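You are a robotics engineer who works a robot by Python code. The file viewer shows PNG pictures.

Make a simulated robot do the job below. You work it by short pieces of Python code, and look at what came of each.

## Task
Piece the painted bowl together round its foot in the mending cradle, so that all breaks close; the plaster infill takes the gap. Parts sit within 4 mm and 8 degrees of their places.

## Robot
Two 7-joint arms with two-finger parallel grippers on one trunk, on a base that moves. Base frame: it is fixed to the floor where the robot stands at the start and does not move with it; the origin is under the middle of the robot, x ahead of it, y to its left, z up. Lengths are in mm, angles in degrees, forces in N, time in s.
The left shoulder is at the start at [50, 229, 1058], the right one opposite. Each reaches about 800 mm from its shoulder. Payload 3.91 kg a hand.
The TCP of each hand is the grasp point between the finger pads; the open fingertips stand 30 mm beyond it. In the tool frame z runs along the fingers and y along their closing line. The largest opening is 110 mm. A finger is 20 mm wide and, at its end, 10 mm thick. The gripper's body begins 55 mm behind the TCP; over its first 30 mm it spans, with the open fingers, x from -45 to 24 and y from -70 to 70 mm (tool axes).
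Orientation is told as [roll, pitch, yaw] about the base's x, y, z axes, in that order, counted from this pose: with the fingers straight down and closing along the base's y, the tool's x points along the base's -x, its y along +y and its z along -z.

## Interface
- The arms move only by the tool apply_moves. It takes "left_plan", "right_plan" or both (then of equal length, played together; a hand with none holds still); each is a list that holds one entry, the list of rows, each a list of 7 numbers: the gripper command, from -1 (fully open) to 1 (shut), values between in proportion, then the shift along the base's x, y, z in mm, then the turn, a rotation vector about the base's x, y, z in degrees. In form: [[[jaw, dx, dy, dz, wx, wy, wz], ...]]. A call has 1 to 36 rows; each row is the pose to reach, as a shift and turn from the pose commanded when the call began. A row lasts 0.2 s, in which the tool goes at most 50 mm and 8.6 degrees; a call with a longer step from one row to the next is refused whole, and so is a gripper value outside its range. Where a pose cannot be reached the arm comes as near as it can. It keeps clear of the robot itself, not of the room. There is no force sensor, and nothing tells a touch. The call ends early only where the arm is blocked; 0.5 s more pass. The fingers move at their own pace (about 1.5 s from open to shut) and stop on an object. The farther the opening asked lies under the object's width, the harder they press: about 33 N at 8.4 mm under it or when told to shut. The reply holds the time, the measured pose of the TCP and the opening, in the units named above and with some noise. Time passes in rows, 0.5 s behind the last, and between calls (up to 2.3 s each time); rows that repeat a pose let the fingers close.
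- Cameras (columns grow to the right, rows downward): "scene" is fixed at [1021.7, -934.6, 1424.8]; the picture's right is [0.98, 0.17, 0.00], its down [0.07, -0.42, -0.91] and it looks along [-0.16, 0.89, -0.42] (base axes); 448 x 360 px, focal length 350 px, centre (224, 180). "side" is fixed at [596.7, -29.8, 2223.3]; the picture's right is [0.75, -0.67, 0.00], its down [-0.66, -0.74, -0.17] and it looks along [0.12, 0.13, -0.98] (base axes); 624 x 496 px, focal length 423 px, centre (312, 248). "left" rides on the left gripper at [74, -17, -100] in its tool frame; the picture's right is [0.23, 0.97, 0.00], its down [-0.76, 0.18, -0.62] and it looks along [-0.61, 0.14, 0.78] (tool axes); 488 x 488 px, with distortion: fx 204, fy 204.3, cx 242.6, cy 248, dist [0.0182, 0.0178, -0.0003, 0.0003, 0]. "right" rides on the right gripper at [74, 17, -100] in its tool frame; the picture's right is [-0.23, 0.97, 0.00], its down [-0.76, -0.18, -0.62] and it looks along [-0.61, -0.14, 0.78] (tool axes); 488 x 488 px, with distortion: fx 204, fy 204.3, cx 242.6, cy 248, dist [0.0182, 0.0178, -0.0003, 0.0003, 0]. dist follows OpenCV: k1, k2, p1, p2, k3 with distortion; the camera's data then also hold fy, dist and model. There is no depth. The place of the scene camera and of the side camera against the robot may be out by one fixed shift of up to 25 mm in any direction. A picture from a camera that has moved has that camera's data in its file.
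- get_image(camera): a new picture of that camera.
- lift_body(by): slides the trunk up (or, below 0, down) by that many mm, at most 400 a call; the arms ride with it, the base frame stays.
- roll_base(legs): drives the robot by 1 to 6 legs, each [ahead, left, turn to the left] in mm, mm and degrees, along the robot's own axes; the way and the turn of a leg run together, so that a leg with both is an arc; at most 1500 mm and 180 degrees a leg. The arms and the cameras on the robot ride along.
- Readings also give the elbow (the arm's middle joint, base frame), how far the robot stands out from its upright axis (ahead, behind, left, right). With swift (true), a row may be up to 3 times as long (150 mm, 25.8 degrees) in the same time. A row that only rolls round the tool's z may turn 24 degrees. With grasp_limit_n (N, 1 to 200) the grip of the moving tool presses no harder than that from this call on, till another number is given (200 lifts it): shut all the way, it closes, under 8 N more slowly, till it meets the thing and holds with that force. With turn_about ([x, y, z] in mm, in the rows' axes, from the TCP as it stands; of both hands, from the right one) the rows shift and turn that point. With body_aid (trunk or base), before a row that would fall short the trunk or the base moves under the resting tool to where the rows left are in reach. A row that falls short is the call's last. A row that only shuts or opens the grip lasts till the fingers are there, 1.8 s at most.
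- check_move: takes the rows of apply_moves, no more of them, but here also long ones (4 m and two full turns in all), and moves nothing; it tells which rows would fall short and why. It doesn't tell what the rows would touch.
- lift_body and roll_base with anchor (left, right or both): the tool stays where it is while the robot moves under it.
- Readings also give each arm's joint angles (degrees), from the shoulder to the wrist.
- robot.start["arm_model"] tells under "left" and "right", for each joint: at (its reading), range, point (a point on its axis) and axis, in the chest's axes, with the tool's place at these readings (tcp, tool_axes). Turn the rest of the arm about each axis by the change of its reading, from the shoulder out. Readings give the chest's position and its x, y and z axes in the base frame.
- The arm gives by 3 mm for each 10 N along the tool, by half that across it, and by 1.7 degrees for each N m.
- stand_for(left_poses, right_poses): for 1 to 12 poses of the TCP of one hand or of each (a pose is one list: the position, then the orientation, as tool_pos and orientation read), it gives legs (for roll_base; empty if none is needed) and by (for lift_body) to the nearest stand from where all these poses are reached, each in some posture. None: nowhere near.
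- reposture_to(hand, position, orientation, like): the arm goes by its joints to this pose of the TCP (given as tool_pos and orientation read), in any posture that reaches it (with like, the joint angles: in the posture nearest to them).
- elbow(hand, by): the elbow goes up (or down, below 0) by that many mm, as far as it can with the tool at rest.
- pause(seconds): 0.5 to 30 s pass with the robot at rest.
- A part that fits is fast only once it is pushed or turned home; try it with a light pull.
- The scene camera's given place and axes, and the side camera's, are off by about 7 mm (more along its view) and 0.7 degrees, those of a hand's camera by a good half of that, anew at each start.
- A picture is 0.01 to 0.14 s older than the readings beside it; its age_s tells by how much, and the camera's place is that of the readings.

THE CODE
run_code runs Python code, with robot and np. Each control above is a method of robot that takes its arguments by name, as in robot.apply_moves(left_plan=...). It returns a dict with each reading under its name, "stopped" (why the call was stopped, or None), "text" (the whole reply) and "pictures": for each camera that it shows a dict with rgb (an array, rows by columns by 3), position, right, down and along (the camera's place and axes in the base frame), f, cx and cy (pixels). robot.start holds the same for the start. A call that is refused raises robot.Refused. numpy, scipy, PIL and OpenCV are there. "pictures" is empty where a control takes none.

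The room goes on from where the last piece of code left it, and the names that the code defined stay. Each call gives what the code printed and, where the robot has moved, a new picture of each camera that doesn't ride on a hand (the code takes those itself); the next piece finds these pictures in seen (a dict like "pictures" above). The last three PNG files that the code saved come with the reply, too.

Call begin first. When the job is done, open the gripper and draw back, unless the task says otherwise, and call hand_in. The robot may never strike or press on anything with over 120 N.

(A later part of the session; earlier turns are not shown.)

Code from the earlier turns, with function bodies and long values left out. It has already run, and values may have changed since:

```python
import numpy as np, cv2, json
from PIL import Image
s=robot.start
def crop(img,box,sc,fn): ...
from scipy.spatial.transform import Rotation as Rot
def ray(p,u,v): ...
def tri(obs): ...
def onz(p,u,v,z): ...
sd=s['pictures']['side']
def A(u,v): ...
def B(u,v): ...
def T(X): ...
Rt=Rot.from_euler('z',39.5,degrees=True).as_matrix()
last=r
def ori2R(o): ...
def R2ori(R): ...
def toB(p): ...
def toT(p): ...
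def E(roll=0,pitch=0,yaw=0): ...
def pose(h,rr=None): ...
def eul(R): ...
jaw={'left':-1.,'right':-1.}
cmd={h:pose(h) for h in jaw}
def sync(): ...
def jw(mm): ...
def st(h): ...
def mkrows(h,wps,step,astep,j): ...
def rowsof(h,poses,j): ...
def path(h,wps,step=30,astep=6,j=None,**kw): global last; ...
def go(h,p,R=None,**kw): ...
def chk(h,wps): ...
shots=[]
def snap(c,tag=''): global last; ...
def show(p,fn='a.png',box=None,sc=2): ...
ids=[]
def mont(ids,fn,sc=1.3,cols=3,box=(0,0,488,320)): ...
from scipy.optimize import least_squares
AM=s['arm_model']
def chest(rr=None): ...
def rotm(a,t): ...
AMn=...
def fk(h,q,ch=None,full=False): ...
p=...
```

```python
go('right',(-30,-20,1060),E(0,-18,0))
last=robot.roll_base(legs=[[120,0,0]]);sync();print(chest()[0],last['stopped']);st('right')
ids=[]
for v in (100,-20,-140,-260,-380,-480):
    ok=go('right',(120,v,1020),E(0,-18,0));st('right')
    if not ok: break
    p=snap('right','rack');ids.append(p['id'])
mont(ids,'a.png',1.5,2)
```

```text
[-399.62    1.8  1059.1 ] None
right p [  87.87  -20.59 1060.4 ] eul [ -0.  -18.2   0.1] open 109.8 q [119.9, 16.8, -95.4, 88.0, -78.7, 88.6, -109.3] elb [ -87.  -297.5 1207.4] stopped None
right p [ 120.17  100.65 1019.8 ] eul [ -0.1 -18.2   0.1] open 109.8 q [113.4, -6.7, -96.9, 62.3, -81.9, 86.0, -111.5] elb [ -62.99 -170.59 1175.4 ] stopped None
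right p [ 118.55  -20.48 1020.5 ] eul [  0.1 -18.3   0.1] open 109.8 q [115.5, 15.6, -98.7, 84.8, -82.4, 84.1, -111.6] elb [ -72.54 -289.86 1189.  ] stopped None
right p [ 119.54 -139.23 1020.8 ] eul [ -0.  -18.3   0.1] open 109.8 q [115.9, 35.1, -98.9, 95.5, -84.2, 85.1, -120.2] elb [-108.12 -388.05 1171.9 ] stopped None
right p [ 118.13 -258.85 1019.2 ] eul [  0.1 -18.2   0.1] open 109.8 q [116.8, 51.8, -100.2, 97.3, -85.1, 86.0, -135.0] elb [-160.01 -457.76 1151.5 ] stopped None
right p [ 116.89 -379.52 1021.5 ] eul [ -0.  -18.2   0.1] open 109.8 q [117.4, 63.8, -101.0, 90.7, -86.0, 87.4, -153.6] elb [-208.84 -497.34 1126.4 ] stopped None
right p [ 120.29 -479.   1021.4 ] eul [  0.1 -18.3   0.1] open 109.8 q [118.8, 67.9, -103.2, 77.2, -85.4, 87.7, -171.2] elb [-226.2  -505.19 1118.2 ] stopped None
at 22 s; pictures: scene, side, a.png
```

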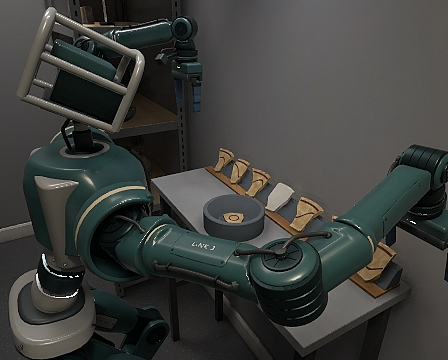

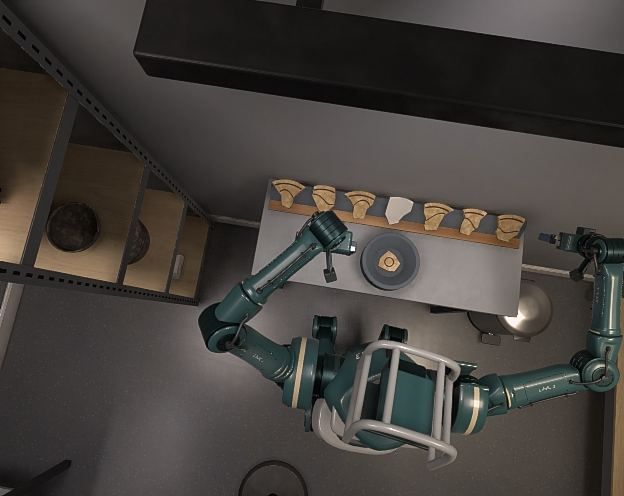

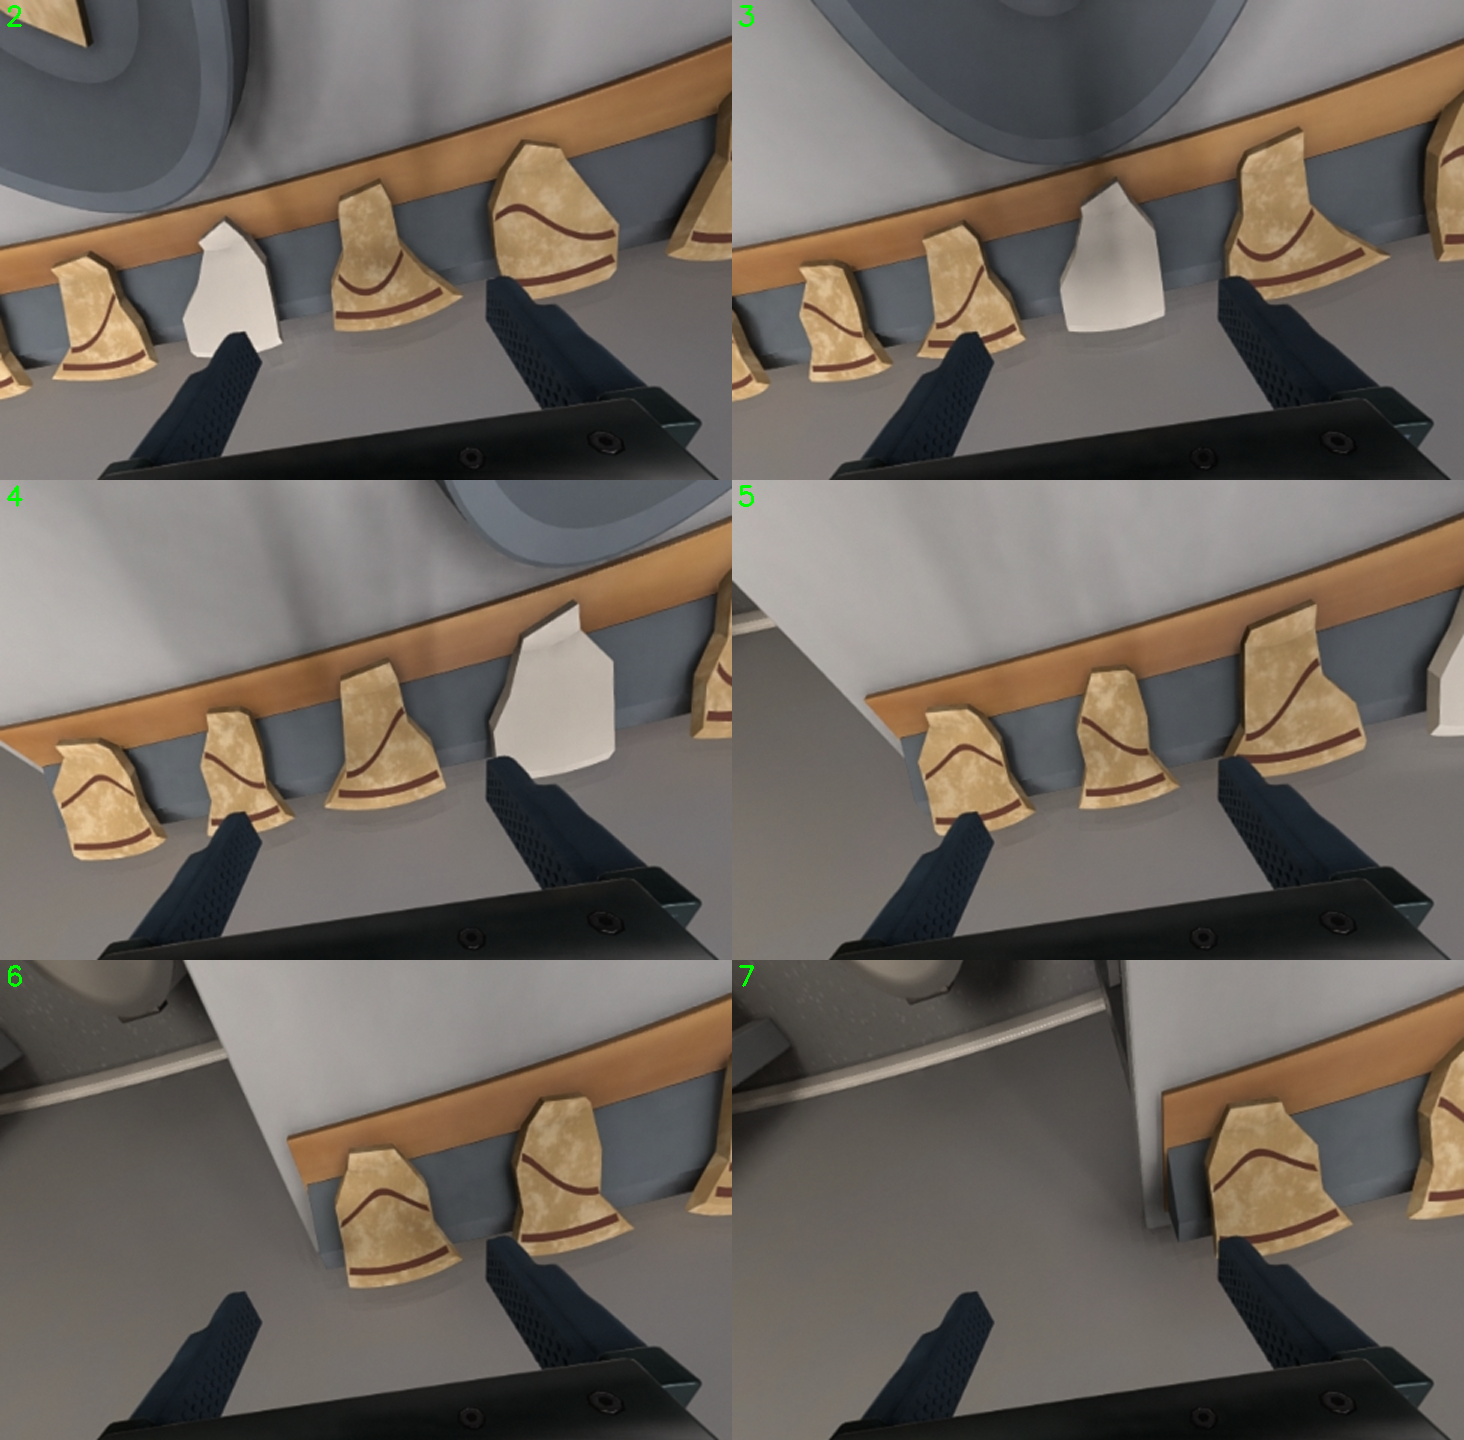

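```python
show(shots[7],'a.png',(0,0,488,260),3)
show(shots[6],'b.png',(0,0,488,260),3)
p=shots[7]
for z in (0,100):
    for uv in [(112,62),(112,68),(112,73),(230,29),(230,38)]: print(z,uv,onz(p,*uv,z))
print(tri([(shots[7],(1163-732)/1.5,(1094-960)/1.5),(shots[6],288/1.5,(1138-960)/1.5),(shots[5],(866-732)/1.5,(697-480)/1.5)]))
print(tri([(shots[7],(1351-732)/1.5,(1223-960)/1.5),(shots[6],461/1.5,(1260-960)/1.5),(shots[5],(1035-732)/1.5,(812-480)/1.5)]))
print(onz(p,(1146-732)/1.5,(1229-960)/1.5,860))
```

```text
0 (112, 62) [ 207.28 -950.66    0.  ]
0 (112, 68) [ 221.79 -963.8     0.  ]
0 (112, 73) [ 234.36 -975.13    0.  ]
0 (230, 29) [ 222.04 -479.14    0.  ]
0 (230, 38) [ 242.71 -484.97    0.  ]
100 (112, 62) [ 190.14 -906.13  100.  ]
100 (112, 68) [ 203.32 -918.07  100.  ]
100 (112, 73) [ 214.74 -928.36  100.  ]
100 (230, 29) [ 203.55 -477.71  100.  ]
100 (230, 38) [ 222.33 -483.01  100.  ]
(array([ 112.65, -422.63,  856.43]), array([0.84, 0.93, 0.33]))
(array([ 186.5 , -317.53,  932.53]), array([0.3 , 0.42, 0.54]))
[ 212.79 -442.08  860.  ]
at 22 s; pictures: a.png, b.png
```

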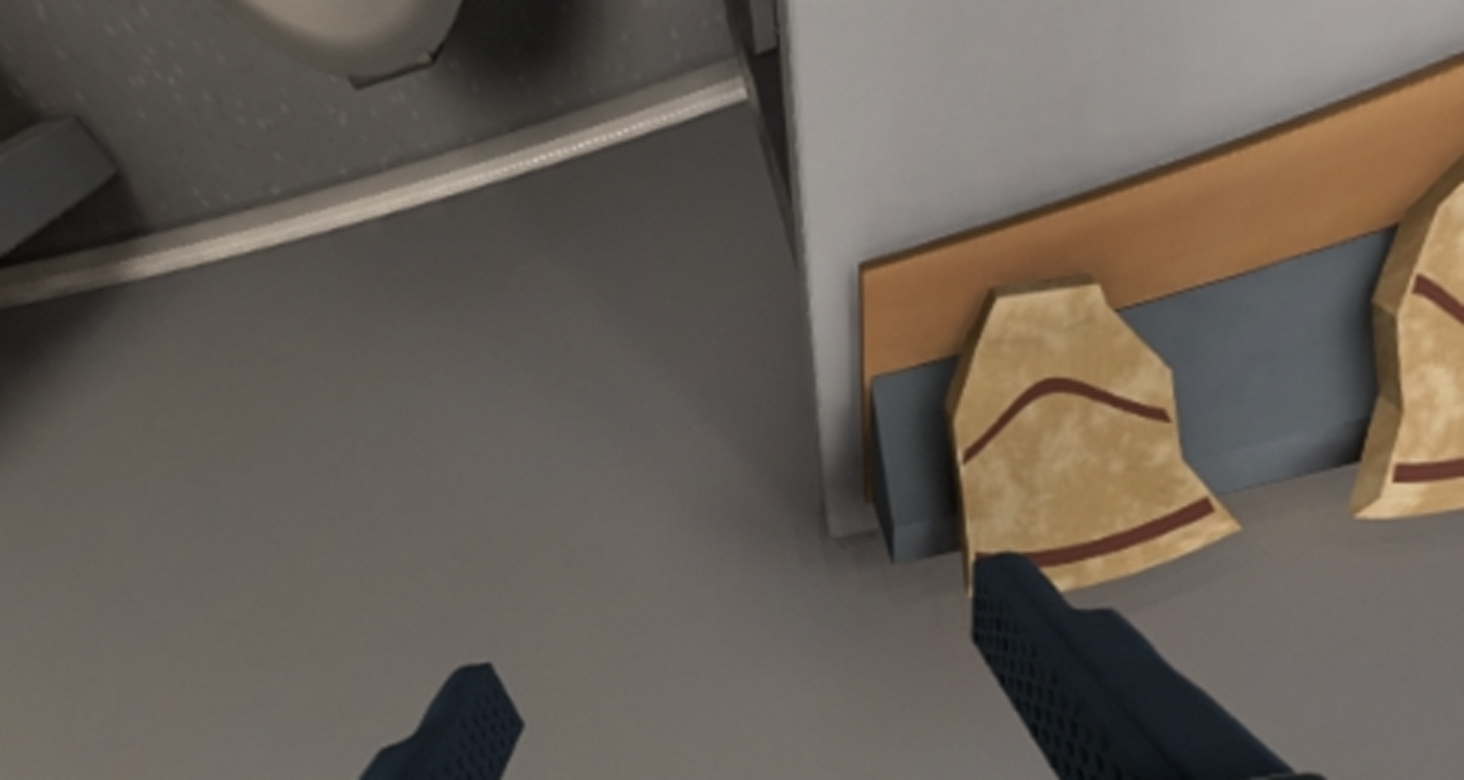

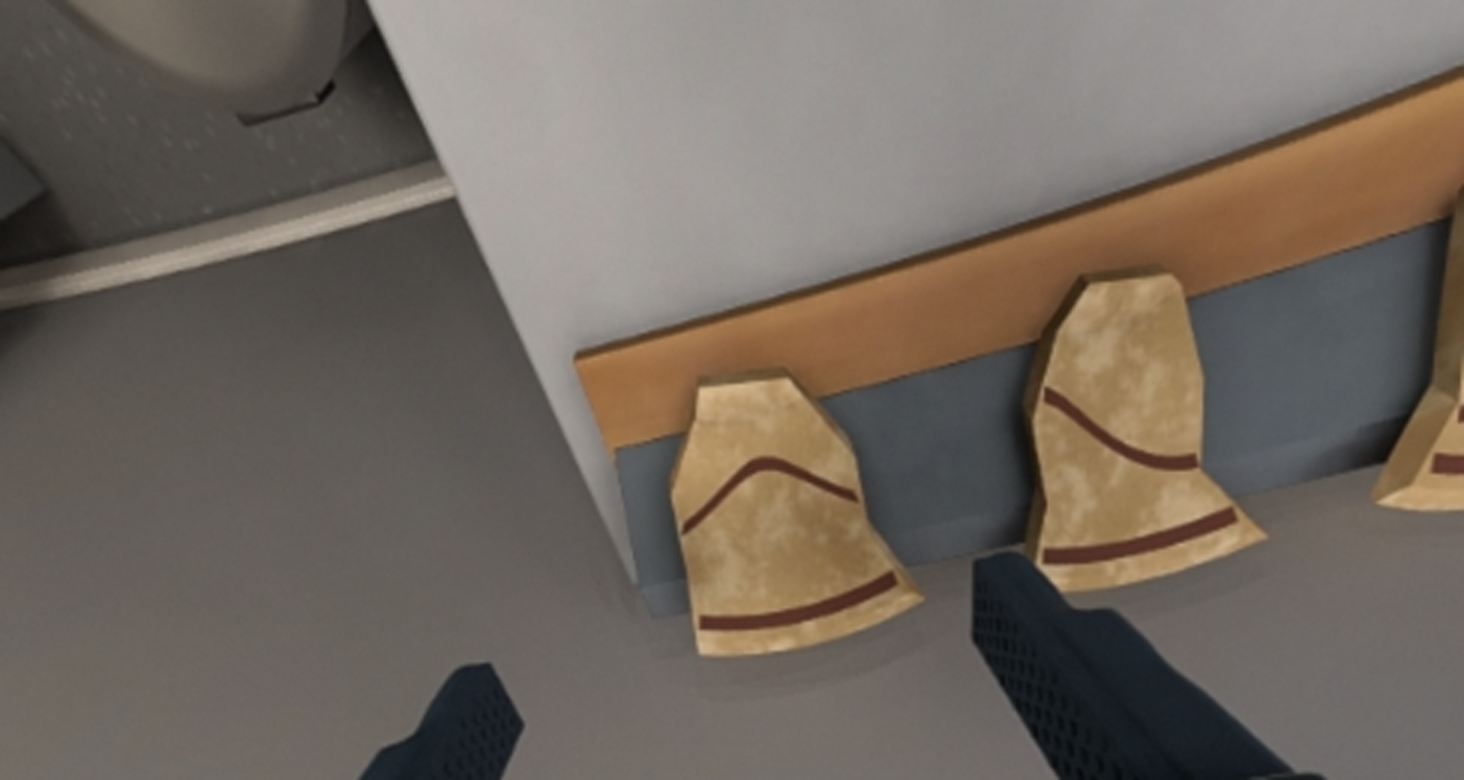

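```python
ids=[]
for pp,e in [((100,-400,1010),(0,-15,-20)),((100,-300,1000),(0,-15,-35)),((100,-180,1000),(0,-15,-35)),((100,-60,1000),(0,-15,-35)),((100,60,1000),(0,-15,-35)),((50,0,1000),(0,0,-30)),((0,-40,1010),(0,0,-90)),((-40,0,1010),(0,0,-150)),((20,-10,1010),(0,0,0)),((-10,-10,990),(0,-25,10))]:
    ok=go('right',pp,E(*e));st('right')
    if not ok: break
    p=snap('right','cal');ids.append(p['id'])
mont(ids,'a.png',1.0,3)
```

```text
right p [  99.41 -399.46 1011.5 ] eul [ -0.2 -15.  -20.2] open 109.8 q [118.8, 65.0, -103.2, 92.2, -88.5, 92.4, -133.8] elb [-214.21 -498.36 1126.7 ] stopped None
right p [ 100.85 -297.1   999.5 ] eul [ -0.3 -15.1 -35. ] open 109.8 q [117.5, 53.3, -103.9, 98.4, -87.7, 93.3, -102.1] elb [-167.98 -462.08 1146.8 ] stopped None
right p [ 100.22 -179.17 1001.7 ] eul [ -0.4 -15.  -34.7] open 109.8 q [116.0, 36.7, -101.9, 97.1, -84.0, 92.8, -87.0] elb [-110.75 -393.91 1169.3 ] stopped None
right p [ 98.74 -57.55 999.3 ] eul [ -0.4 -15.  -34.7] open 109.8 q [114.3, 17.3, -99.9, 86.9, -81.4, 92.7, -77.8] elb [ -70.36 -296.96 1180.4 ] stopped None
right p [  99.81   61.97 1000.8 ] eul [ -0.4 -15.  -34.7] open 109.8 q [112.3, -4.1, -97.8, 66.7, -80.4, 94.6, -76.2] elb [ -62.74 -185.06 1175.2 ] stopped None
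right p [  47.8     0.13 1000.9 ] eul [  0.   -0.3 -29.9] open 109.8 q [110.5, 13.4, -92.9, 85.6, -70.5, 93.6, -77.6] elb [ -60.69 -280.05 1168.8 ] stopped None
right p [   0.91  -38.2  1010.5 ] eul [ -0.4  -0.1 -90. ] open 109.8 q [118.6, 22.4, -97.6, 100.3, -63.1, 89.2, -13.8] elb [ -89.06 -329.24 1195.7 ] stopped None
right p [ -39.93    1.55 1009.7 ] eul [  -0.1    0.1 -150. ] open 109.8 q [127.3, 15.7, -103.8, 103.9, -55.4, 80.1, 50.9] elb [-101.67 -291.24 1239.7 ] stopped None
right p [  20.23   -9.42 1009.8 ] eul [-0.3 -0.1  0.1] open 109.8 q [108.7, 16.6, -87.0, 92.7, -71.8, 97.5, -102.2] elb [ -58.03 -296.63 1157.5 ] stopped None
right p [-10.17  -9.5  989.5 ] eul [ -0.2 -25.1   9.9] open 109.8 q [112.3, 22.0, -90.5, 119.0, -93.3, 85.9, -91.8] elb [ -72.09 -323.27 1167.7 ] stopped None
at 41 s; pictures: scene, side, a.png
```

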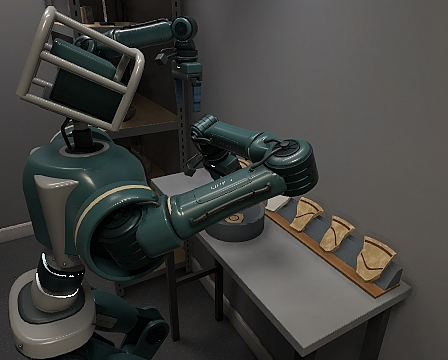

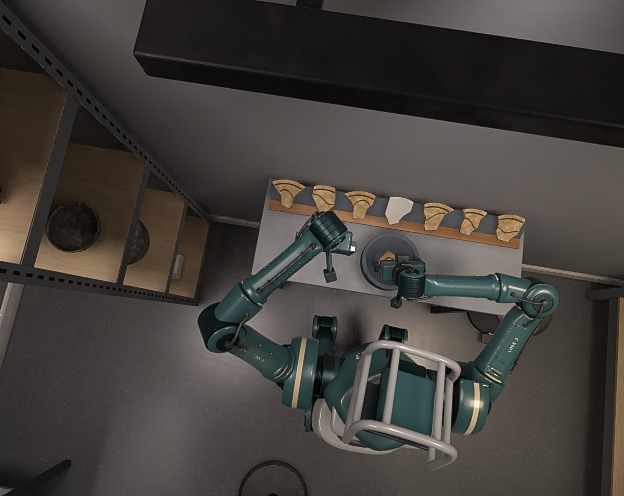

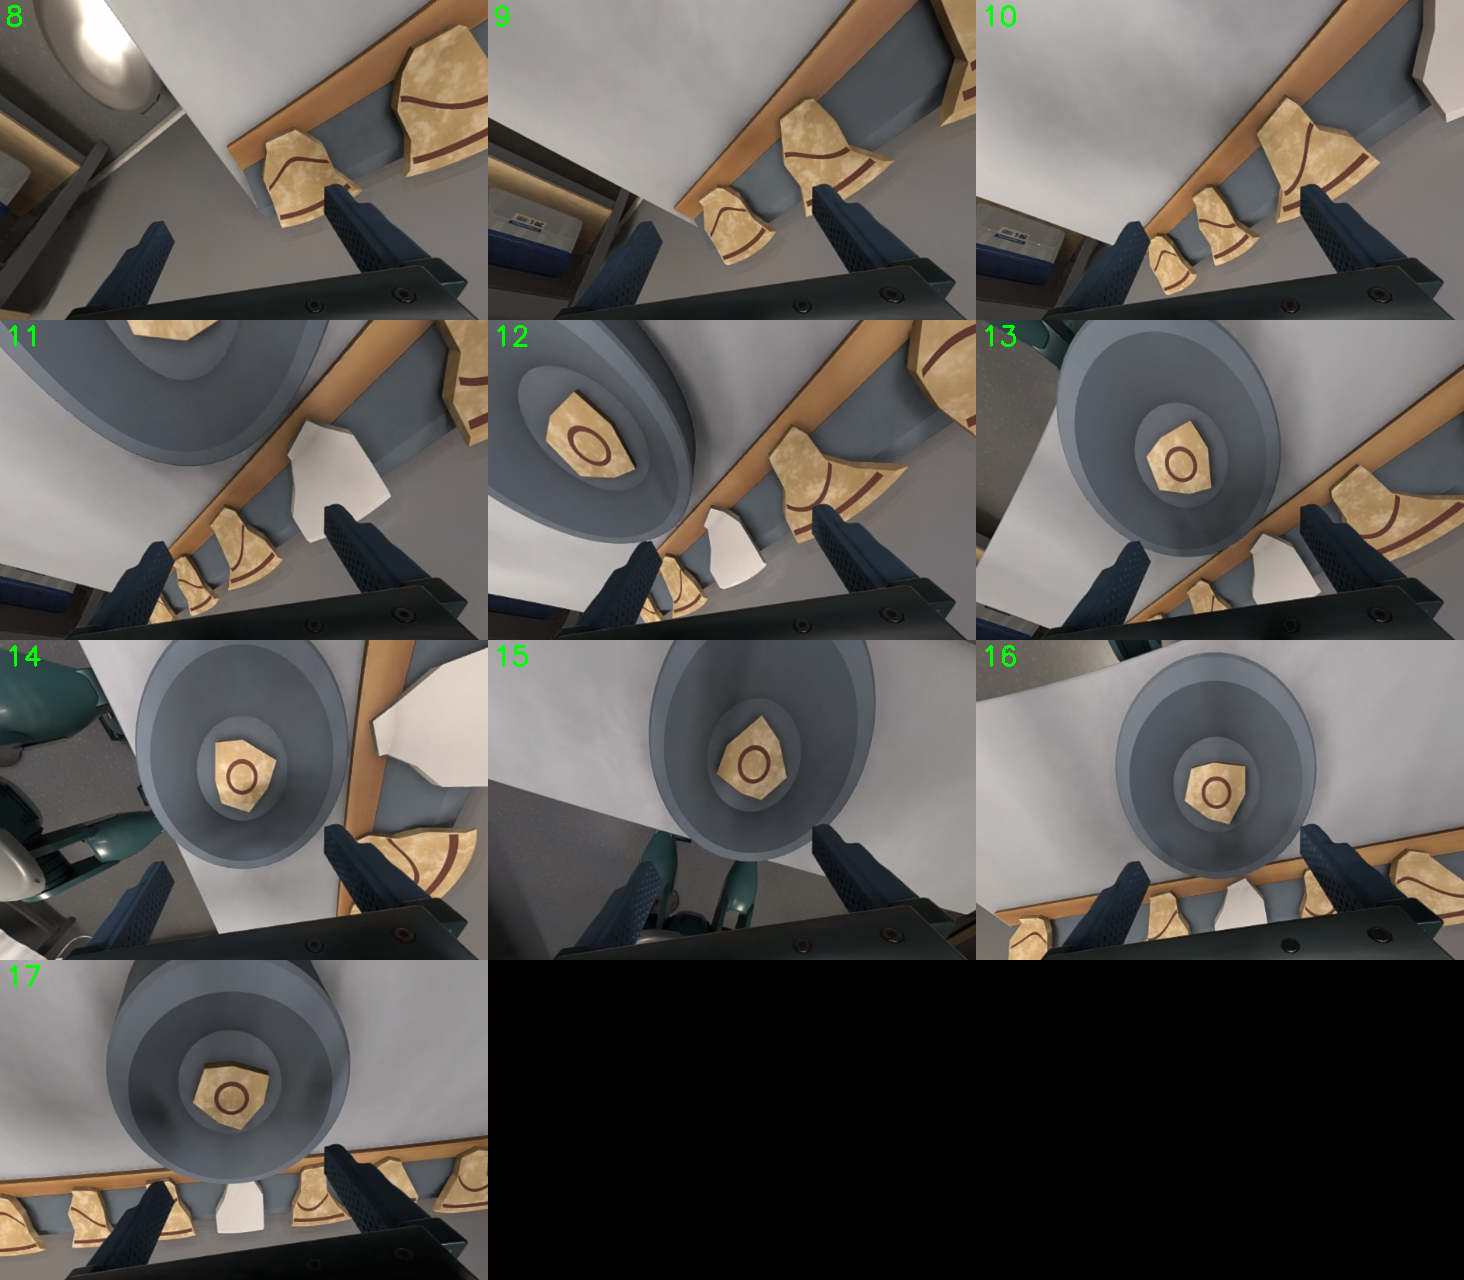

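```python
from scipy.ndimage import map_coordinates, gaussian_filter
HE={'right':np.zeros(6),'left':np.zeros(6),'side':np.zeros(6),'scene':np.zeros(6)}
def camCO(p,he=None,ds=None):
    C=np.array([p['right'],p['down'],p['along']]).T;uu,_,vv=np.linalg.svd(C);C=uu@vv
    x=(HE[p['cam']] if he is None else he)+(p.get('ds',np.zeros(6)) if ds is None else ds)
    return C@Rot.from_rotvec(x[3:],degrees=True).as_matrix(),p['position']+C@x[:3]
def proj(p,X,he=None,ds=None):
    C,o=camCO(p,he,ds);Y=(np.atleast_2d(X)-o)@C
    x,y=Y[:,0]/Y[:,2],Y[:,1]/Y[:,2]
    if 'dist' in p:
        k1,k2,p1,p2,k3=p['dist'];r2=x*x+y*y;f=1+k1*r2+k2*r2*r2
        x,y=x*f+2*p1*x*y+p2*(r2+2*x*x),y*f+p1*(r2+2*y*y)+2*p2*x*y
    return np.c_[p['f']*x+p['cx'],p.get('fy',p['f'])*y+p['cy']]
def rays(p,uv):
    uv=np.atleast_2d(np.array(uv,float));C,o=camCO(p)
    if 'dist' in p:
        K=np.array([[p['f'],0,p['cx']],[0,p['fy'],p['cy']],[0,0,1]])
        xy=cv2.undistortPointsIter(uv[:,None,:].copy(),K,np.array(p['dist']),None,None,(3,30,1e-9))[:,0]
    else: xy=(uv-[p['cx'],p['cy']])/p['f']
    d=np.c_[xy,np.ones(len(xy))]@C.T
    return o,d/np.linalg.norm(d,axis=1)[:,None]
def ray(p,u,v):
    o,d=rays(p,[u,v]);return o,d[0]
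g={12:(101,124),13:(205,144),14:(241,136),15:(265,124),16:(240,152),17:(231,138),0:(245,123),1:(235,64)}
X,res=tri([(shots[i],*g[i]) for i in g]);print(X,res)
p=shots[16]
for uv in [(240,12),(240,41),(240,97),(140,130),(154,135),(197,145),(339,130),(325,135),(283,145),(240,238),(240,230),(240,191)]: print(uv,[onz(p,*uv,z)[:2] for z in (865,900,915)])
show(shots[16],'a.png',(120,0,360,260),4);show(shots[17],'b.png',(90,0,370,240),4)
```

```text
[  3.33  -9.62 868.69] [3.   1.76 4.4  4.05 1.82 1.98 0.69 2.3 ]
(240, 12) [array([-92.72,  11.63]), array([-87.2 ,  10.88]), array([-84.83,  10.56])]
(240, 41) [array([-78.56,   8.24]), array([-75.06,   7.97]), array([-73.56,   7.86])]
(240, 97) [array([-43.81,  -0.08]), array([-45.28,   0.84]), array([-45.91,   1.24])]
(140, 130) [array([ -40.01, -108.14]), array([-42.02, -91.76]), array([-42.89, -84.74])]
(154, 135) [array([-32.86, -96.26]), array([-35.9 , -81.58]), array([-37.2 , -75.29])]
(197, 145) [array([-14.18, -55.38]), array([-19.89, -46.55]), array([-22.34, -42.76])]
(339, 130) [array([ 6.19, 93.58]), array([-2.43, 81.1 ]), array([-6.13, 75.76])]
(325, 135) [array([ 7.44, 79.78]), array([-1.36, 69.28]), array([-5.13, 64.78])]
(283, 145) [array([ 6.73, 35.97]), array([-1.98, 31.73]), array([-5.7 , 29.92])]
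(240, 238) [array([117.58, -38.61]), array([ 93.02, -32.18]), array([ 82.5 , -29.42])]
(240, 230) [array([103.81, -35.32]), array([ 81.23, -29.36]), array([ 71.54, -26.8 ])]
(240, 191) [array([ 46.93, -21.75]), array([ 32.48, -17.72]), array([ 26.29, -16.  ])]
at 41 s; pictures: a.png, b.png
```

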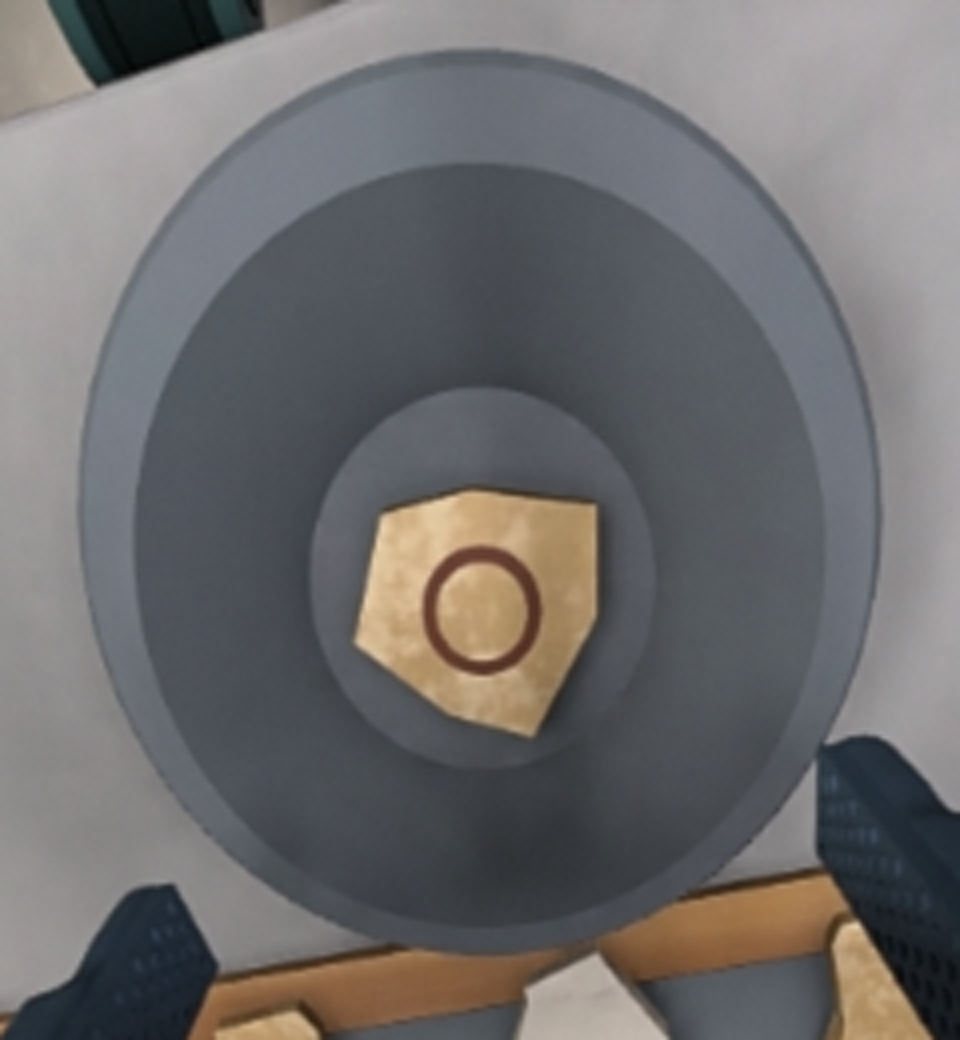

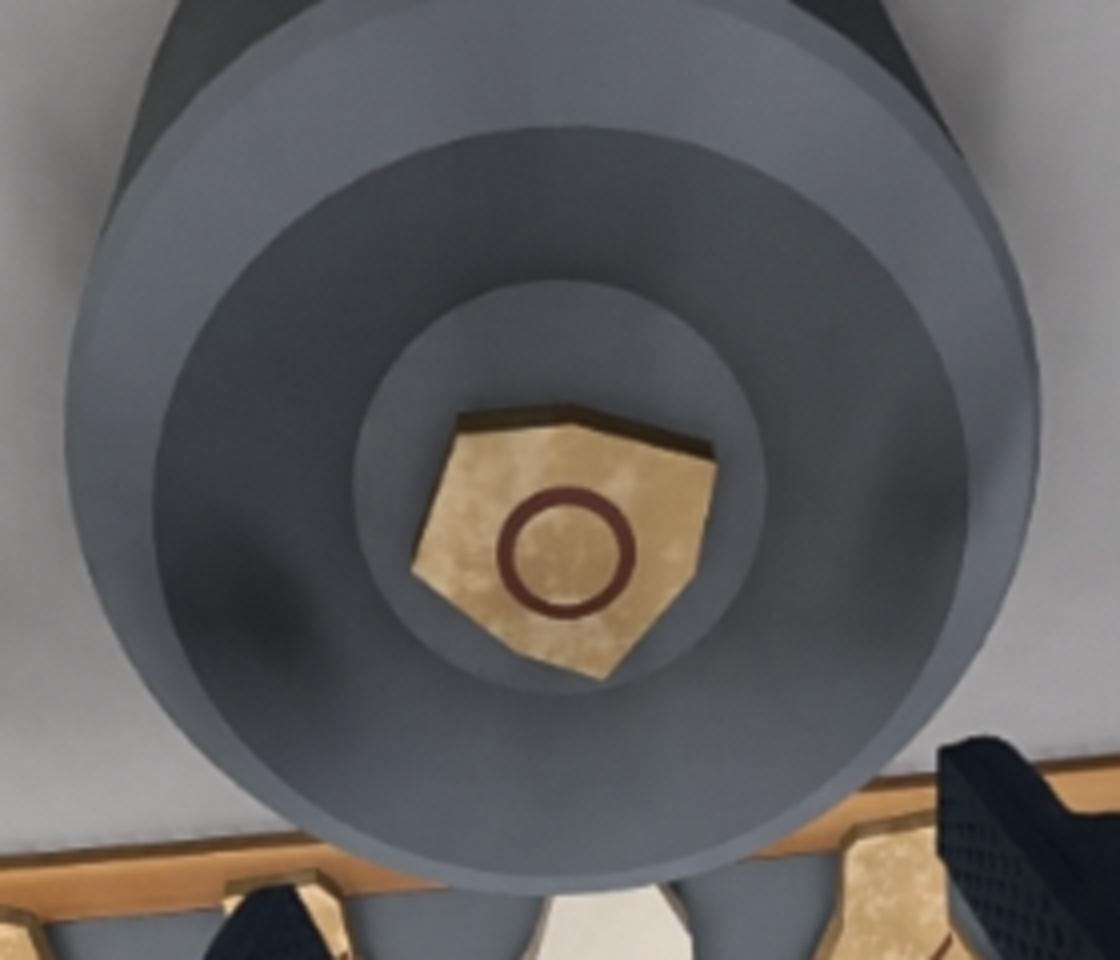

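```python
def chan(p,kind):
    key='_'+kind
    if key not in p:
        im=p['rgb'].astype(float)
        if kind=='lum': a=im.mean(2)
        elif kind=='tan': a=im[...,0]-im[...,2]*0.6
        elif kind=='g': a=im[...,1]
        p[key]=gaussian_filter(a,0.6)
    return p[key]
def findedge(p,uv,n,kind,pol,w):
    # edge along the normal n; pol=+1: brighter towards +n, 0: either
    ts=np.arange(-w-0.5,w+0.51,0.25);P=uv[:,None,:]+ts[None,:,None]*n[:,None,:]
    a=map_coordinates(chan(p,kind),[P[...,1],P[...,0]],order=3,mode='nearest')
    gr=(a[:,4:]-a[:,:-4]);tt=ts[2:-2]
    gr=gr*pol if pol else np.abs(gr)
    k=gr.argmax(1);ok=(k>0)&(k<len(tt)-1);kk=np.clip(k,1,len(tt)-2);i=np.arange(len(k))
    den=gr[i,kk-1]-2*gr[i,kk]+gr[i,kk+1];off=np.where(np.abs(den)>1e-9,0.5*(gr[i,kk-1]-gr[i,kk+1])/(den+1e-12),0)
    t=tt[kk]+0.25*np.clip(off,-1,1)
    ok&=(uv[:,0]>4)&(uv[:,0]<p['rgb'].shape[1]-4)&(uv[:,1]>4)&(uv[:,1]<p['rgb'].shape[0]-4)
    return uv+t[:,None]*n,gr[i,kk],ok
# gripper mask of the right camera (open fingers)
gm=np.zeros((488,488),np.uint8)
for poly in [[(0,330),(85,298),(100,268),(152,217),(167,217),(178,240),(153,298),(358,268),(320,215),(320,182),(342,180),(360,198),(375,200),(420,252),(445,254),(488,290),(488,488),(0,488)]]:
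    cv2.fillPoly(gm,[np.array(poly,np.int32)],1)
GM={'right':gm,'left':gm[:,::-1].copy()}
def free(p,uv):
    if p['cam'] not in GM: return np.ones(len(uv),bool)
    ij=np.clip(np.round(uv).astype(int),0,487);return GM[p['cam']][ij[:,1],ij[:,0]]==0
fv=np.array([onz(shots[16],120+u/4-0.375,v/4-0.375,869) for u,v in [(475,489),(598,505),(598,615),(533,738),(450,715),(354,643),(381,513)]])
fc=onz(shots[16],240.2,152.2,869);print(fc,fv-fc)
g={12:(101,124),13:(205,144),14:(241,136),15:(265,124),16:(240,152),17:(231,138),0:(245,123),1:(235,64)}
# first: point fit of hand-eye on ring centre + coarse
def ringc(p,uv):
    a=chan(p,'g');ang=np.linspace(0,2*np.pi,60,endpoint=False);c=np.array(uv,float)
    for it in range(3):
        rr=np.arange(6,30,0.25);P=c+rr[None,:,None]*np.stack([np.cos(ang),np.sin(ang)],1)[:,None,:]
        im=p['rgb'].astype(float);b=gaussian_filter(im[...,0]-2.0*im[...,1]+0.6*im[...,2],0.8)
        v=map_coordinates(b,[P[...,1],P[...,0]],order=1);k=v.argmax(1);Q=P[np.arange(60),k]
        good=np.ones(60,bool)
        e=cv2.fitEllipse(Q.astype(np.float32));c=np.array(e[0])
    return c,e
for i in g: print(i,*ringc(shots[i],g[i]))
```

```text
[  2.3 -10.8 869. ] [[-27.63   4.69   0.  ]
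 [-17.27  34.3    0.  ]
 [  8.29  30.67   0.  ]
 [ 38.02   6.67   0.  ]
 [ 25.73 -15.97   0.  ]
 [  0.26 -37.08   0.  ]
 [-27.95 -19.96   0.  ]]
12 [101.24 125.64] ((101.23949432373047, 125.63703918457031), (25.787851333618164, 45.09159469604492), 130.2147979736328)
13 [204.58 143.99] ((204.5803680419922, 143.9931640625), (27.43413543701172, 32.288818359375), 154.23834228515625)
14 [241.53 136.6 ] ((241.53245544433594, 136.5992889404297), (27.3877010345459, 31.15118980407715), 178.49122619628906)
15 [265.56 124.2 ] ((265.5623779296875, 124.1968994140625), (28.447643280029297, 33.8399658203125), 12.647112846374512)
16 [239.99 152.17] ((239.9909210205078, 152.16737365722656), (26.267473220825195, 28.55828094482422), 178.00697326660156)
17 [231.06 138.04] ((231.058837890625, 138.0405731201172), (29.044116973876953, 30.405702590942383), 83.55182647705078)
0 [244.98 123.57] ((244.9803466796875, 123.56544494628906), (22.039234161376953, 24.45281410217285), 7.464704513549805)
1 [234.52  63.92] ((234.52420043945312, 63.92338180541992), (31.027496337890625, 43.67728805541992), 177.57781982421875)
at 41 s; pictures: none, as the robot has not moved
```

```python
cal=[0,1,12,13,14,15,16,17]
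rc={i:ringc(shots[i],g[i])[0] for i in cal}
SIG=np.array([.6,.6,.6,.12,.12,.12])
def f0(x):
    out=[(proj(shots[i],x[6:9],x[:6])[0]-rc[i]) for i in cal]
    return np.r_[np.concatenate(out)/0.7,x[:3]/3,x[3:6]/0.4]
o=least_squares(f0,np.r_[np.zeros(6),3,-10,869]);print(o.x,o.fun)
HE['right']=o.x[:6].copy();fc=o.x[6:9].copy()
fv=np.array([onz(shots[16],120+u/4-0.375,v/4-0.375,fc[2]) for u,v in [(475,489),(598,505),(598,615),(533,738),(450,715),(354,643),(381,513)]])
def circ(c,r,z,n=72):
    a=np.linspace(0,2*np.pi,n,endpoint=False);return np.c_[c[0]+r*np.cos(a),c[1]+r*np.sin(a),np.full(n,z)]
def draw(p,curves,fn=None,box=None,sc=3,closed=True,cols=None):
    h,w=p['rgb'].shape[:2];x0,y0,x1,y1=box or (0,0,w,h)
    im=cv2.resize(p['rgb'][y0:y1,x0:x1],None,fx=sc,fy=sc,interpolation=cv2.INTER_CUBIC).copy()
    for k,c in enumerate(curves):
        uv=(proj(p,c)-[x0,y0]+0.5)*sc-0.5
        col=cols[k] if cols else (0,255,0)
        if len(uv)==1: cv2.circle(im,tuple(np.round(uv[0]).astype(int)),3,col,-1)
        else: cv2.polylines(im,[np.round(uv*16).astype(np.int32)],closed,col,1,cv2.LINE_AA,4)
    if fn: Image.fromarray(im).save(fn)
    return im
# circles from shot 16 and 17 hand points
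def fitc(pts):
    def f(x):
        out=[]
        for i,u,v in pts:
            X=onz(shots[i],u,v,x[1]);out.append(np.hypot(*(X[:2]-fc[:2]))-x[0])
        return out
    o=least_squares(f,[60,890]);return o.x,o.fun
print(fitc([(16,240,40.5),(16,153.5,135),(16,326,135),(16,240,231),(17,230,31),(17,128,128),(17,332,128),(17,230,219)]))
print(fitc([(16,240,96),(16,197,145),(16,283.5,145),(16,240,192),(17,230,69.5),(17,178,122),(17,281,122),(17,230,173)]))
print(fitc([(16,240,12),(16,139.5,130),(16,340,130),(16,240,238),(17,106,105),(17,350,105),(17,230,223)]))
```

```text
[  0.58   2.39   2.47  -0.23   0.06  -0.15   4.94 -10.44 876.42] [ 0.4  -0.77 -0.7   1.17 -0.45 -0.01  1.05 -0.9  -1.82  1.59  0.69 -1.11  0.67  0.02  0.37 -0.06  0.19  0.8   0.82 -0.59  0.14 -0.37]
(array([ 77.62, 911.15]), array([-0.69, -0.6 , -0.78, -0.77,  1.02,  0.58,  0.45,  0.79]))
(array([ 46.69, 870.11]), array([-0.27,  0.06, -0.61,  0.28,  0.38,  0.15, -0.11,  0.13]))
(array([ 89.25, 909.25]), array([-0.47, -0.28, -0.56, -0.88,  0.95,  0.79,  0.45]))
at 41 s; pictures: none, as the robot has not moved
```

```python
# model params: cx,cy,zfoot,ring_ri,ring_ro, r_top,z_top, r_bot,z_bot, 7x2 vertices
M0=np.r_[fc[0],fc[1],fc[2],11.5,15,77.6,911,46.7,868,fv[:,:2].ravel()]
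def mcurves(m):
    c=m[:2];out=[]
    def ci(r,z,n):
        a=np.linspace(0,2*np.pi,n,endpoint=False);P=circ(c,r,z,n);return P,np.c_[np.cos(a),np.sin(a),0*a],np.c_[-np.sin(a),np.cos(a),0*a]
    out.append(ci(m[3],m[2],24)+('g',-1));out.append(ci(m[4],m[2],24)+('g',1))
    out.append(ci(m[5],m[6],60)+('lum',1));out.append(ci(m[7],m[8],40)+('lum',-1))
    Vv=np.c_[m[9:].reshape(7,2),np.full(7,m[2])]
    for k in range(7):
        a,b=Vv[k],Vv[(k+1)%7];t=(b-a)/np.linalg.norm(b-a);n=np.array([t[1],-t[0],0])
        if n@((a+b)/2-np.r_[c,m[2]])<0:n=-n
        P=a+np.linspace(.15,.85,8)[:,None]*(b-a);out.append((P,np.tile(n,(8,1)),np.tile(t,(8,1)),'g',-1))
    return out
def measure(p,curves,w,thr=2.5):
    obs=[]
    for P,N,Tn,kind,pol in curves:
        uv=proj(p,P);t=proj(p,P+Tn*0.1)-uv;t/=np.linalg.norm(t,axis=1)[:,None];n=np.c_[-t[:,1],t[:,0]]
        n*=np.sign(((proj(p,P+N*0.1)-uv)*n).sum(1))[:,None]
        q,gv,ok=findedge(p,uv,n,kind,pol,w);ok&=(gv>thr)&free(p,uv)
        obs.append((q,n,ok))
    return [np.concatenate([o[k] for o in obs]) for k in range(3)]
m=M0.copy()
for i in cal: shots[i]['ds']=np.zeros(6)
for it,w in enumerate((4,3,2,2)):
    cv_=mcurves(m);ob={i:measure(shots[i],cv_,w) for i in cal}
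    def f(x):
        he=x[:6];mm=x[6:29];P=np.concatenate([c[0] for c in mcurves(mm)]);out=[]
        for k,i in enumerate(cal):
            ds=x[29+6*k:35+6*k];q,n,ok=ob[i];e=((proj(shots[i],P[ok],he,ds)-q[ok])*n[ok]).sum(1)/0.4
            out.append(e/np.sqrt(1+(e/2)**2)**0.5);out.append(ds/SIG)
        return np.r_[np.concatenate(out),he[:3]/3,he[3:]/0.4]
    o=least_squares(f,np.r_[HE['right'],m,np.concatenate([shots[i]['ds'] for i in cal])])
    HE['right']=o.x[:6].copy();m=o.x[6:29].copy()
    for k,i in enumerate(cal): shots[i]['ds']=o.x[29+6*k:35+6*k].copy()
    print(it,np.sqrt(np.mean(o.fun**2)),HE['right'],m[:9])
cov=np.linalg.inv(o.jac.T@o.jac);print(np.sqrt(np.diag(cov))[:15])
for i in cal: print(i,shots[i]['ds'])
FV=m[9:].reshape(7,2)-m[:2];CC=m[:2].copy();mC=m.copy()
print(np.c_[FV,np.hypot(*FV.T),np.degrees(np.arctan2(FV[:,1],FV[:,0])),np.linalg.norm(np.roll(FV,-1,0)-FV,axis=1)])
cs=[c[0] for c in mcurves(m)[:4]]+[np.c_[m[9:].reshape(7,2),np.full(7,m[2])]]
Image.fromarray(np.hstack([draw(shots[i],cs,box=(100,0,370,250),sc=2.5) for i in (14,17)])).save('a.png')
```

```text
0 0.3441236985918533 [ 0.46  0.72  3.66 -0.16  0.07 -0.17] [  5.05 -10.58 874.76  12.03  15.85  77.94 907.5   46.66 866.68]
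1 0.27290766901766467 [ 0.62  0.65  3.67 -0.17  0.03 -0.15] [  5.04 -10.53 874.64  12.06  15.88  77.97 907.4   46.68 866.58]
2 0.2602777602229466 [ 0.62  0.64  3.68 -0.16  0.03 -0.15] [  5.04 -10.53 874.63  12.06  15.88  77.97 907.39  46.68 866.57]
3 0.2602739001655503 [ 0.62  0.64  3.68 -0.16  0.03 -0.15] [  5.04 -10.53 874.63  12.06  15.88  77.97 907.39  46.68 866.57]
[0.49 1.23 1.34 0.07 0.17 0.15 0.37 0.37 1.57 0.06 0.08 0.35 1.55 0.21 1.58]
0 [ 0.26 -0.19 -0.38  0.03  0.02 -0.02]
1 [-0.31 -0.03  0.17 -0.05 -0.03 -0.04]
12 [-0.05  0.03 -0.56  0.01 -0.08 -0.03]
13 [ 0.31 -0.36  0.35  0.    0.09  0.02]
14 [-0.81  1.05 -0.13 -0.12 -0.07 -0.01]
15 [ 0.41 -0.12 -0.38  0.03  0.06  0.01]
16 [ 0.24  0.24 -0.25 -0.06  0.06  0.04]
17 [-0.03 -0.6   1.33  0.15 -0.03  0.01]
[[ -27.42    3.73   27.67  172.26   31.08]
 [ -17.47   33.17   37.49  117.77   25.23]
 [   7.52   29.7    30.64   75.79   36.37]
 [  35.78    6.8    36.42   10.76   24.85]
 [  24.23  -15.2    28.61  -32.1    31.77]
 [  -0.24  -35.46   35.47  -90.39   31.72]
 [ -27.47  -19.19   33.51 -145.06   22.92]]
at 41 s; pictures: a.png
```

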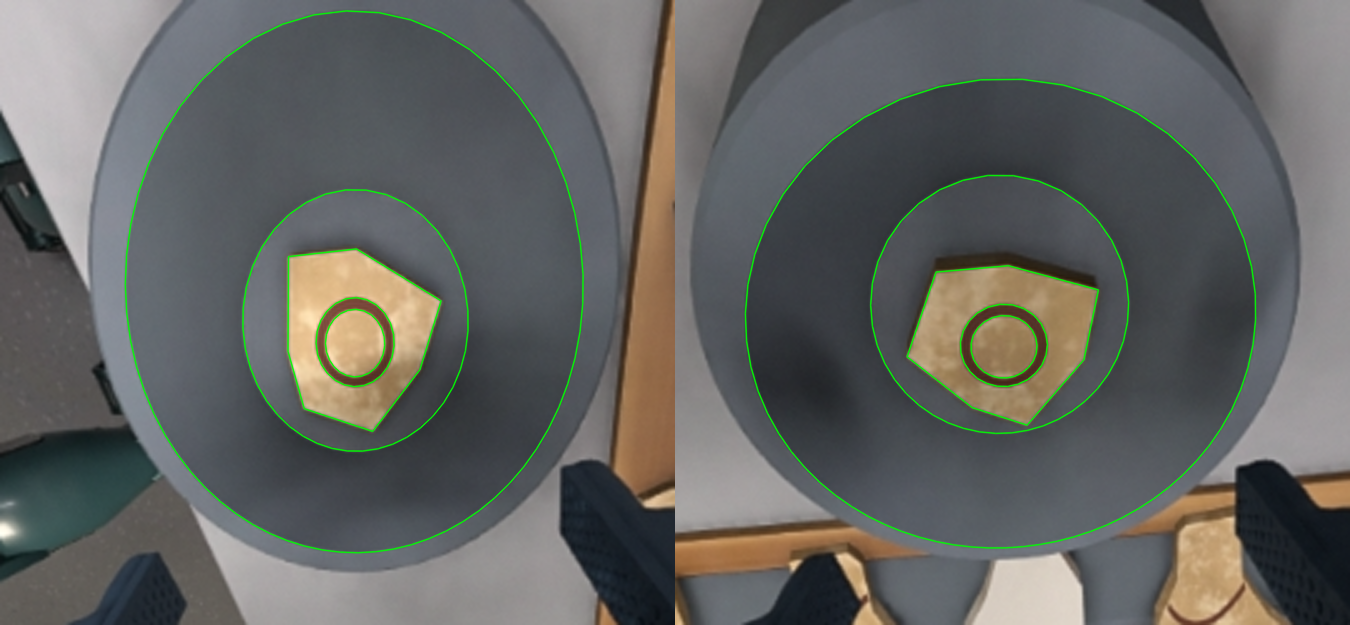

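```python
def ik(h,p,R,q0,ch=None,qref=None,wn=0.02,iters=80,marg=3):
    rg=AMn[h]['rg'];q=np.clip(np.array(q0,float),rg[:,0]+marg,rg[:,1]-marg);ch=ch or chest()
    mid=rg.mean(1);half=(rg[:,1]-rg[:,0])/2
    for it in range(iters):
        pp,RR,pts,axs=fk(h,q,ch,True)
        e=np.r_[(p-pp)/200,Rot.from_matrix(R@RR.T).as_rotvec()]
        J=np.vstack([np.cross(axs,pp-pts).T/200,axs.T])
        Ji=J.T@np.linalg.inv(J@J.T+1e-3*np.eye(6))
        if qref is None:
            x=(q-mid)/half;gq=-wn*6*x**5
        else: gq=np.radians(qref-q)*0.3
        dq=Ji@e+((np.eye(7)-Ji@J)@gq if it<iters-8 else 0)
        dq*=min(1,0.3/(np.abs(dq).max()+1e-9))
        q=np.clip(q+np.degrees(dq),rg[:,0]+marg,rg[:,1]-marg)
    pp,RR,pts,axs=fk(h,q,ch,True)
    return q,np.linalg.norm(p-pp)+200*Rot.from_matrix(R@RR.T).magnitude(),pts
rng=np.random.default_rng(0)
def allik(h,p,R,ch=None,n=20,pr=True):
    rg=AMn[h]['rg'];sol=[]
    for k in range(n):
        q,e,pts=ik(h,np.array(p,float),R,rng.uniform(rg[:,0],rg[:,1]),ch,wn=0.05)
        if e<1.5 and not any(np.abs(q-x[0]).max()<25 for x in sol): sol.append((q,np.minimum(q-rg[:,0],rg[:,1]-q).min(),pts[3]))
    sol.sort(key=lambda x:-x[1])
    if pr:
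        for x in sol: print(np.round(x[0]),'margin',round(x[1]),'elbow',np.round(x[2]))
    return sol
st('left');st('right')
allik('left',(100,250,1020),E(0,-18,0));print()
allik('right',(100,-250,1020),E(0,-18,0));print()
allik('left',(-30,200,1190),E(0,0,0))
```

```text
left p [ -31.79  201.81 1192.6 ] eul [0.  0.  0.3] open 110.1 q [-17.7, 146.6, 50.7, 91.8, 144.7, -100.8, 42.5] elb [-255.92  387.73 1310.7 ] stopped None
right p [-10.17  -9.5  989.5 ] eul [ -0.2 -25.1   9.9] open 109.8 q [112.3, 22.0, -90.5, 119.0, -93.3, 85.9, -91.8] elb [ -72.09 -323.27 1167.7 ] stopped None
[ 114.   52.  -95.  102.  -87.   89. -131.] margin 26 elbow [-160.  465. 1140.]
[111.  52. -92. 102.  92. -90.  49.] margin 25 elbow [-158.  465. 1134.]
[-41. 135.  50. 102. 109. -70.  46.] margin 12 elbow [-190.  441. 1225.]
[ -40.  135.   50.  102.  -71.   70. -134.] margin 12 elbow [-190.  440. 1227.]

[112.  54. -92. 102.  92. -90.  49.] margin 25 elbow [-160. -463. 1132.]
[-40. 134.  49. 102. 109. -70.  45.] margin 13 elbow [-192. -438. 1224.]

[ -27.  142.   65.   92.  138. -106.   49.] margin 5 elbow [-225.  408. 1284.]
[ -25.  143.   62.   92.  -41.  105. -132.] margin 4 elbow [-230.  405. 1289.]
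at 41 s; pictures: none, as the robot has not moved
```

```python
def jpath(h,q1,q0=None,n=10,pr=True):
    q0=np.array(last[h+'_joint angles']) if q0 is None else q0
    for t in np.linspace(0,1,n+1):
        p,R,pts,_=fk(h,q0+(q1-q0)*t,None,True)
        if pr: print(round(t,1),'tcp',np.round(p),'wrist',np.round(pts[5]),'elbow',np.round(pts[3]),'z',R[:,2])
q,e,_=ik('left',np.array((-40,290,1100.)),E(0,-10,0),[111,52,-92,102,92,-90,49]);print(q,e)
jpath('left',q)
```

```text
[ 131.33   65.06  -92.19  114.75  113.73 -107.82   53.01] 2.0250185713170825e-13
0.0 tcp [ -33.  203. 1193.] wrist [ -33.  203. 1383.] elbow [-257.  390. 1310.] z [ 0. -0. -1.]
0.1 tcp [ -54.  292. 1215.] wrist [ -74.  295. 1403.] elbow [-322.  429. 1298.] z [ 0.11 -0.02 -0.99]
0.2 tcp [ -84.  366. 1213.] wrist [-119.  381. 1399.] elbow [-375.  464. 1265.] z [ 0.18 -0.08 -0.98]
0.3 tcp [-109.  419. 1189.] wrist [-153.  451. 1371.] elbow [-408.  493. 1217.] z [ 0.23 -0.17 -0.96]
0.4 tcp [-119.  445. 1152.] wrist [-167.  496. 1329.] elbow [-418.  516. 1165.] z [ 0.25 -0.27 -0.93]
0.5 tcp [-112.  445. 1116.] wrist [-157.  514. 1287.] elbow [-405.  532. 1117.] z [ 0.24 -0.36 -0.9 ]
0.6 tcp [ -93.  424. 1090.] wrist [-131.  504. 1258.] elbow [-374.  541. 1084.] z [ 0.2  -0.42 -0.88]
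0.7 tcp [ -71.  389. 1078.] wrist [-100.  468. 1248.] elbow [-332.  542. 1071.] z [ 0.15 -0.42 -0.9 ]
0.8 tcp [ -53.  349. 1078.] wrist [ -76.  414. 1255.] elbow [-289.  536. 1081.] z [ 0.12 -0.35 -0.93]
0.9 tcp [ -43.  313. 1087.] wrist [ -67.  352. 1271.] elbow [-255.  524. 1111.] z [ 0.13 -0.2  -0.97]
1.0 tcp [ -40.  290. 1100.] wrist [ -73.  290. 1287.] elbow [-238.  505. 1157.] z [ 0.17  0.   -0.98]
at 41 s; pictures: none, as the robot has not moved
```

```python
def repost(h,p,R,like):
    global last
    last=robot.reposture_to(hand=h,position=list(map(float,toB(p))),orientation=list(map(float,R2ori(R))),like=list(map(float,like)))
    cmd[h]=(np.array(p,float),R);st(h)
path('right',[((0,-60,1040),E(0,-10,0)),((0,-280,1060),E(0,-10,0))]);st('right')
repost('left',(-40,290,1100),E(0,-10,0),q)
ids=[]
for pp,e in [((120,440,1020),(0,-18,0)),((120,380,1020),(0,-18,0)),((120,260,1020),(0,-18,0)),((120,140,1020),(0,-18,0)),((120,20,1020),(0,-18,0)),((120,-60,1020),(0,-18,0))]:
    ok=go('left',pp,E(*e));st('left')
    if not ok: break
    p=snap('left','rack');ids.append(p['id'])
mont(ids,'a.png',1.5,2)
```

```text
right p [   0.55 -280.9  1060.  ] eul [ -0.2 -10.    0.2] open 109.8 q [116.1, 63.4, -83.9, 112.8, -75.2, 106.0, -128.3] elb [-205.54 -495.53 1127.8 ] stopped None
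left p [ -38.65  291.44 1099.3 ] eul [-0.1 -9.8  0. ] open 110.1 q [127.4, 64.9, -87.4, 114.2, 113.0, -109.7, 53.4] elb [-231.8   504.71 1151.3 ] stopped None
left p [ 120.71  439.48 1018.2 ] eul [ -0.1 -17.9  -0.3] open 110.1 q [111.2, 66.3, -93.3, 83.3, 91.7, -89.9, 16.5] elb [-218.23  506.87 1108.4 ] stopped None
left p [ 122.57  379.64 1019.5 ] eul [  0.1 -18.   -0.1] open 110.1 q [113.2, 62.5, -95.6, 89.6, 92.5, -88.9, 26.6] elb [-199.93  496.84 1119.8 ] stopped None
left p [ 120.55  261.16 1021.2 ] eul [  0.1 -17.8  -0.1] open 110.1 q [112.8, 50.8, -94.8, 96.4, 92.9, -88.7, 45.2] elb [-153.02  460.37 1137.  ] stopped None
left p [ 120.82  140.28 1018.3 ] eul [  0.1 -17.9  -0. ] open 110.1 q [111.7, 34.2, -93.7, 94.3, 93.0, -88.3, 59.8] elb [-102.64  391.62 1157.6 ] stopped None
left p [ 121.28   19.78 1020.2 ] eul [  0.1 -17.9  -0.1] open 110.1 q [111.8, 14.1, -93.6, 82.3, 94.1, -87.9, 67.7] elb [ -65.52  289.49 1171.8 ] stopped None
left p [ 118.94  -59.3  1019.  ] eul [  0.1 -17.9  -0.1] open 110.1 q [111.2, 0.0, -93.3, 69.8, 94.3, -88.1, 69.4] elb [ -57.12  211.02 1171.8 ] stopped None
at 57 s; pictures: scene, side, a.png
```

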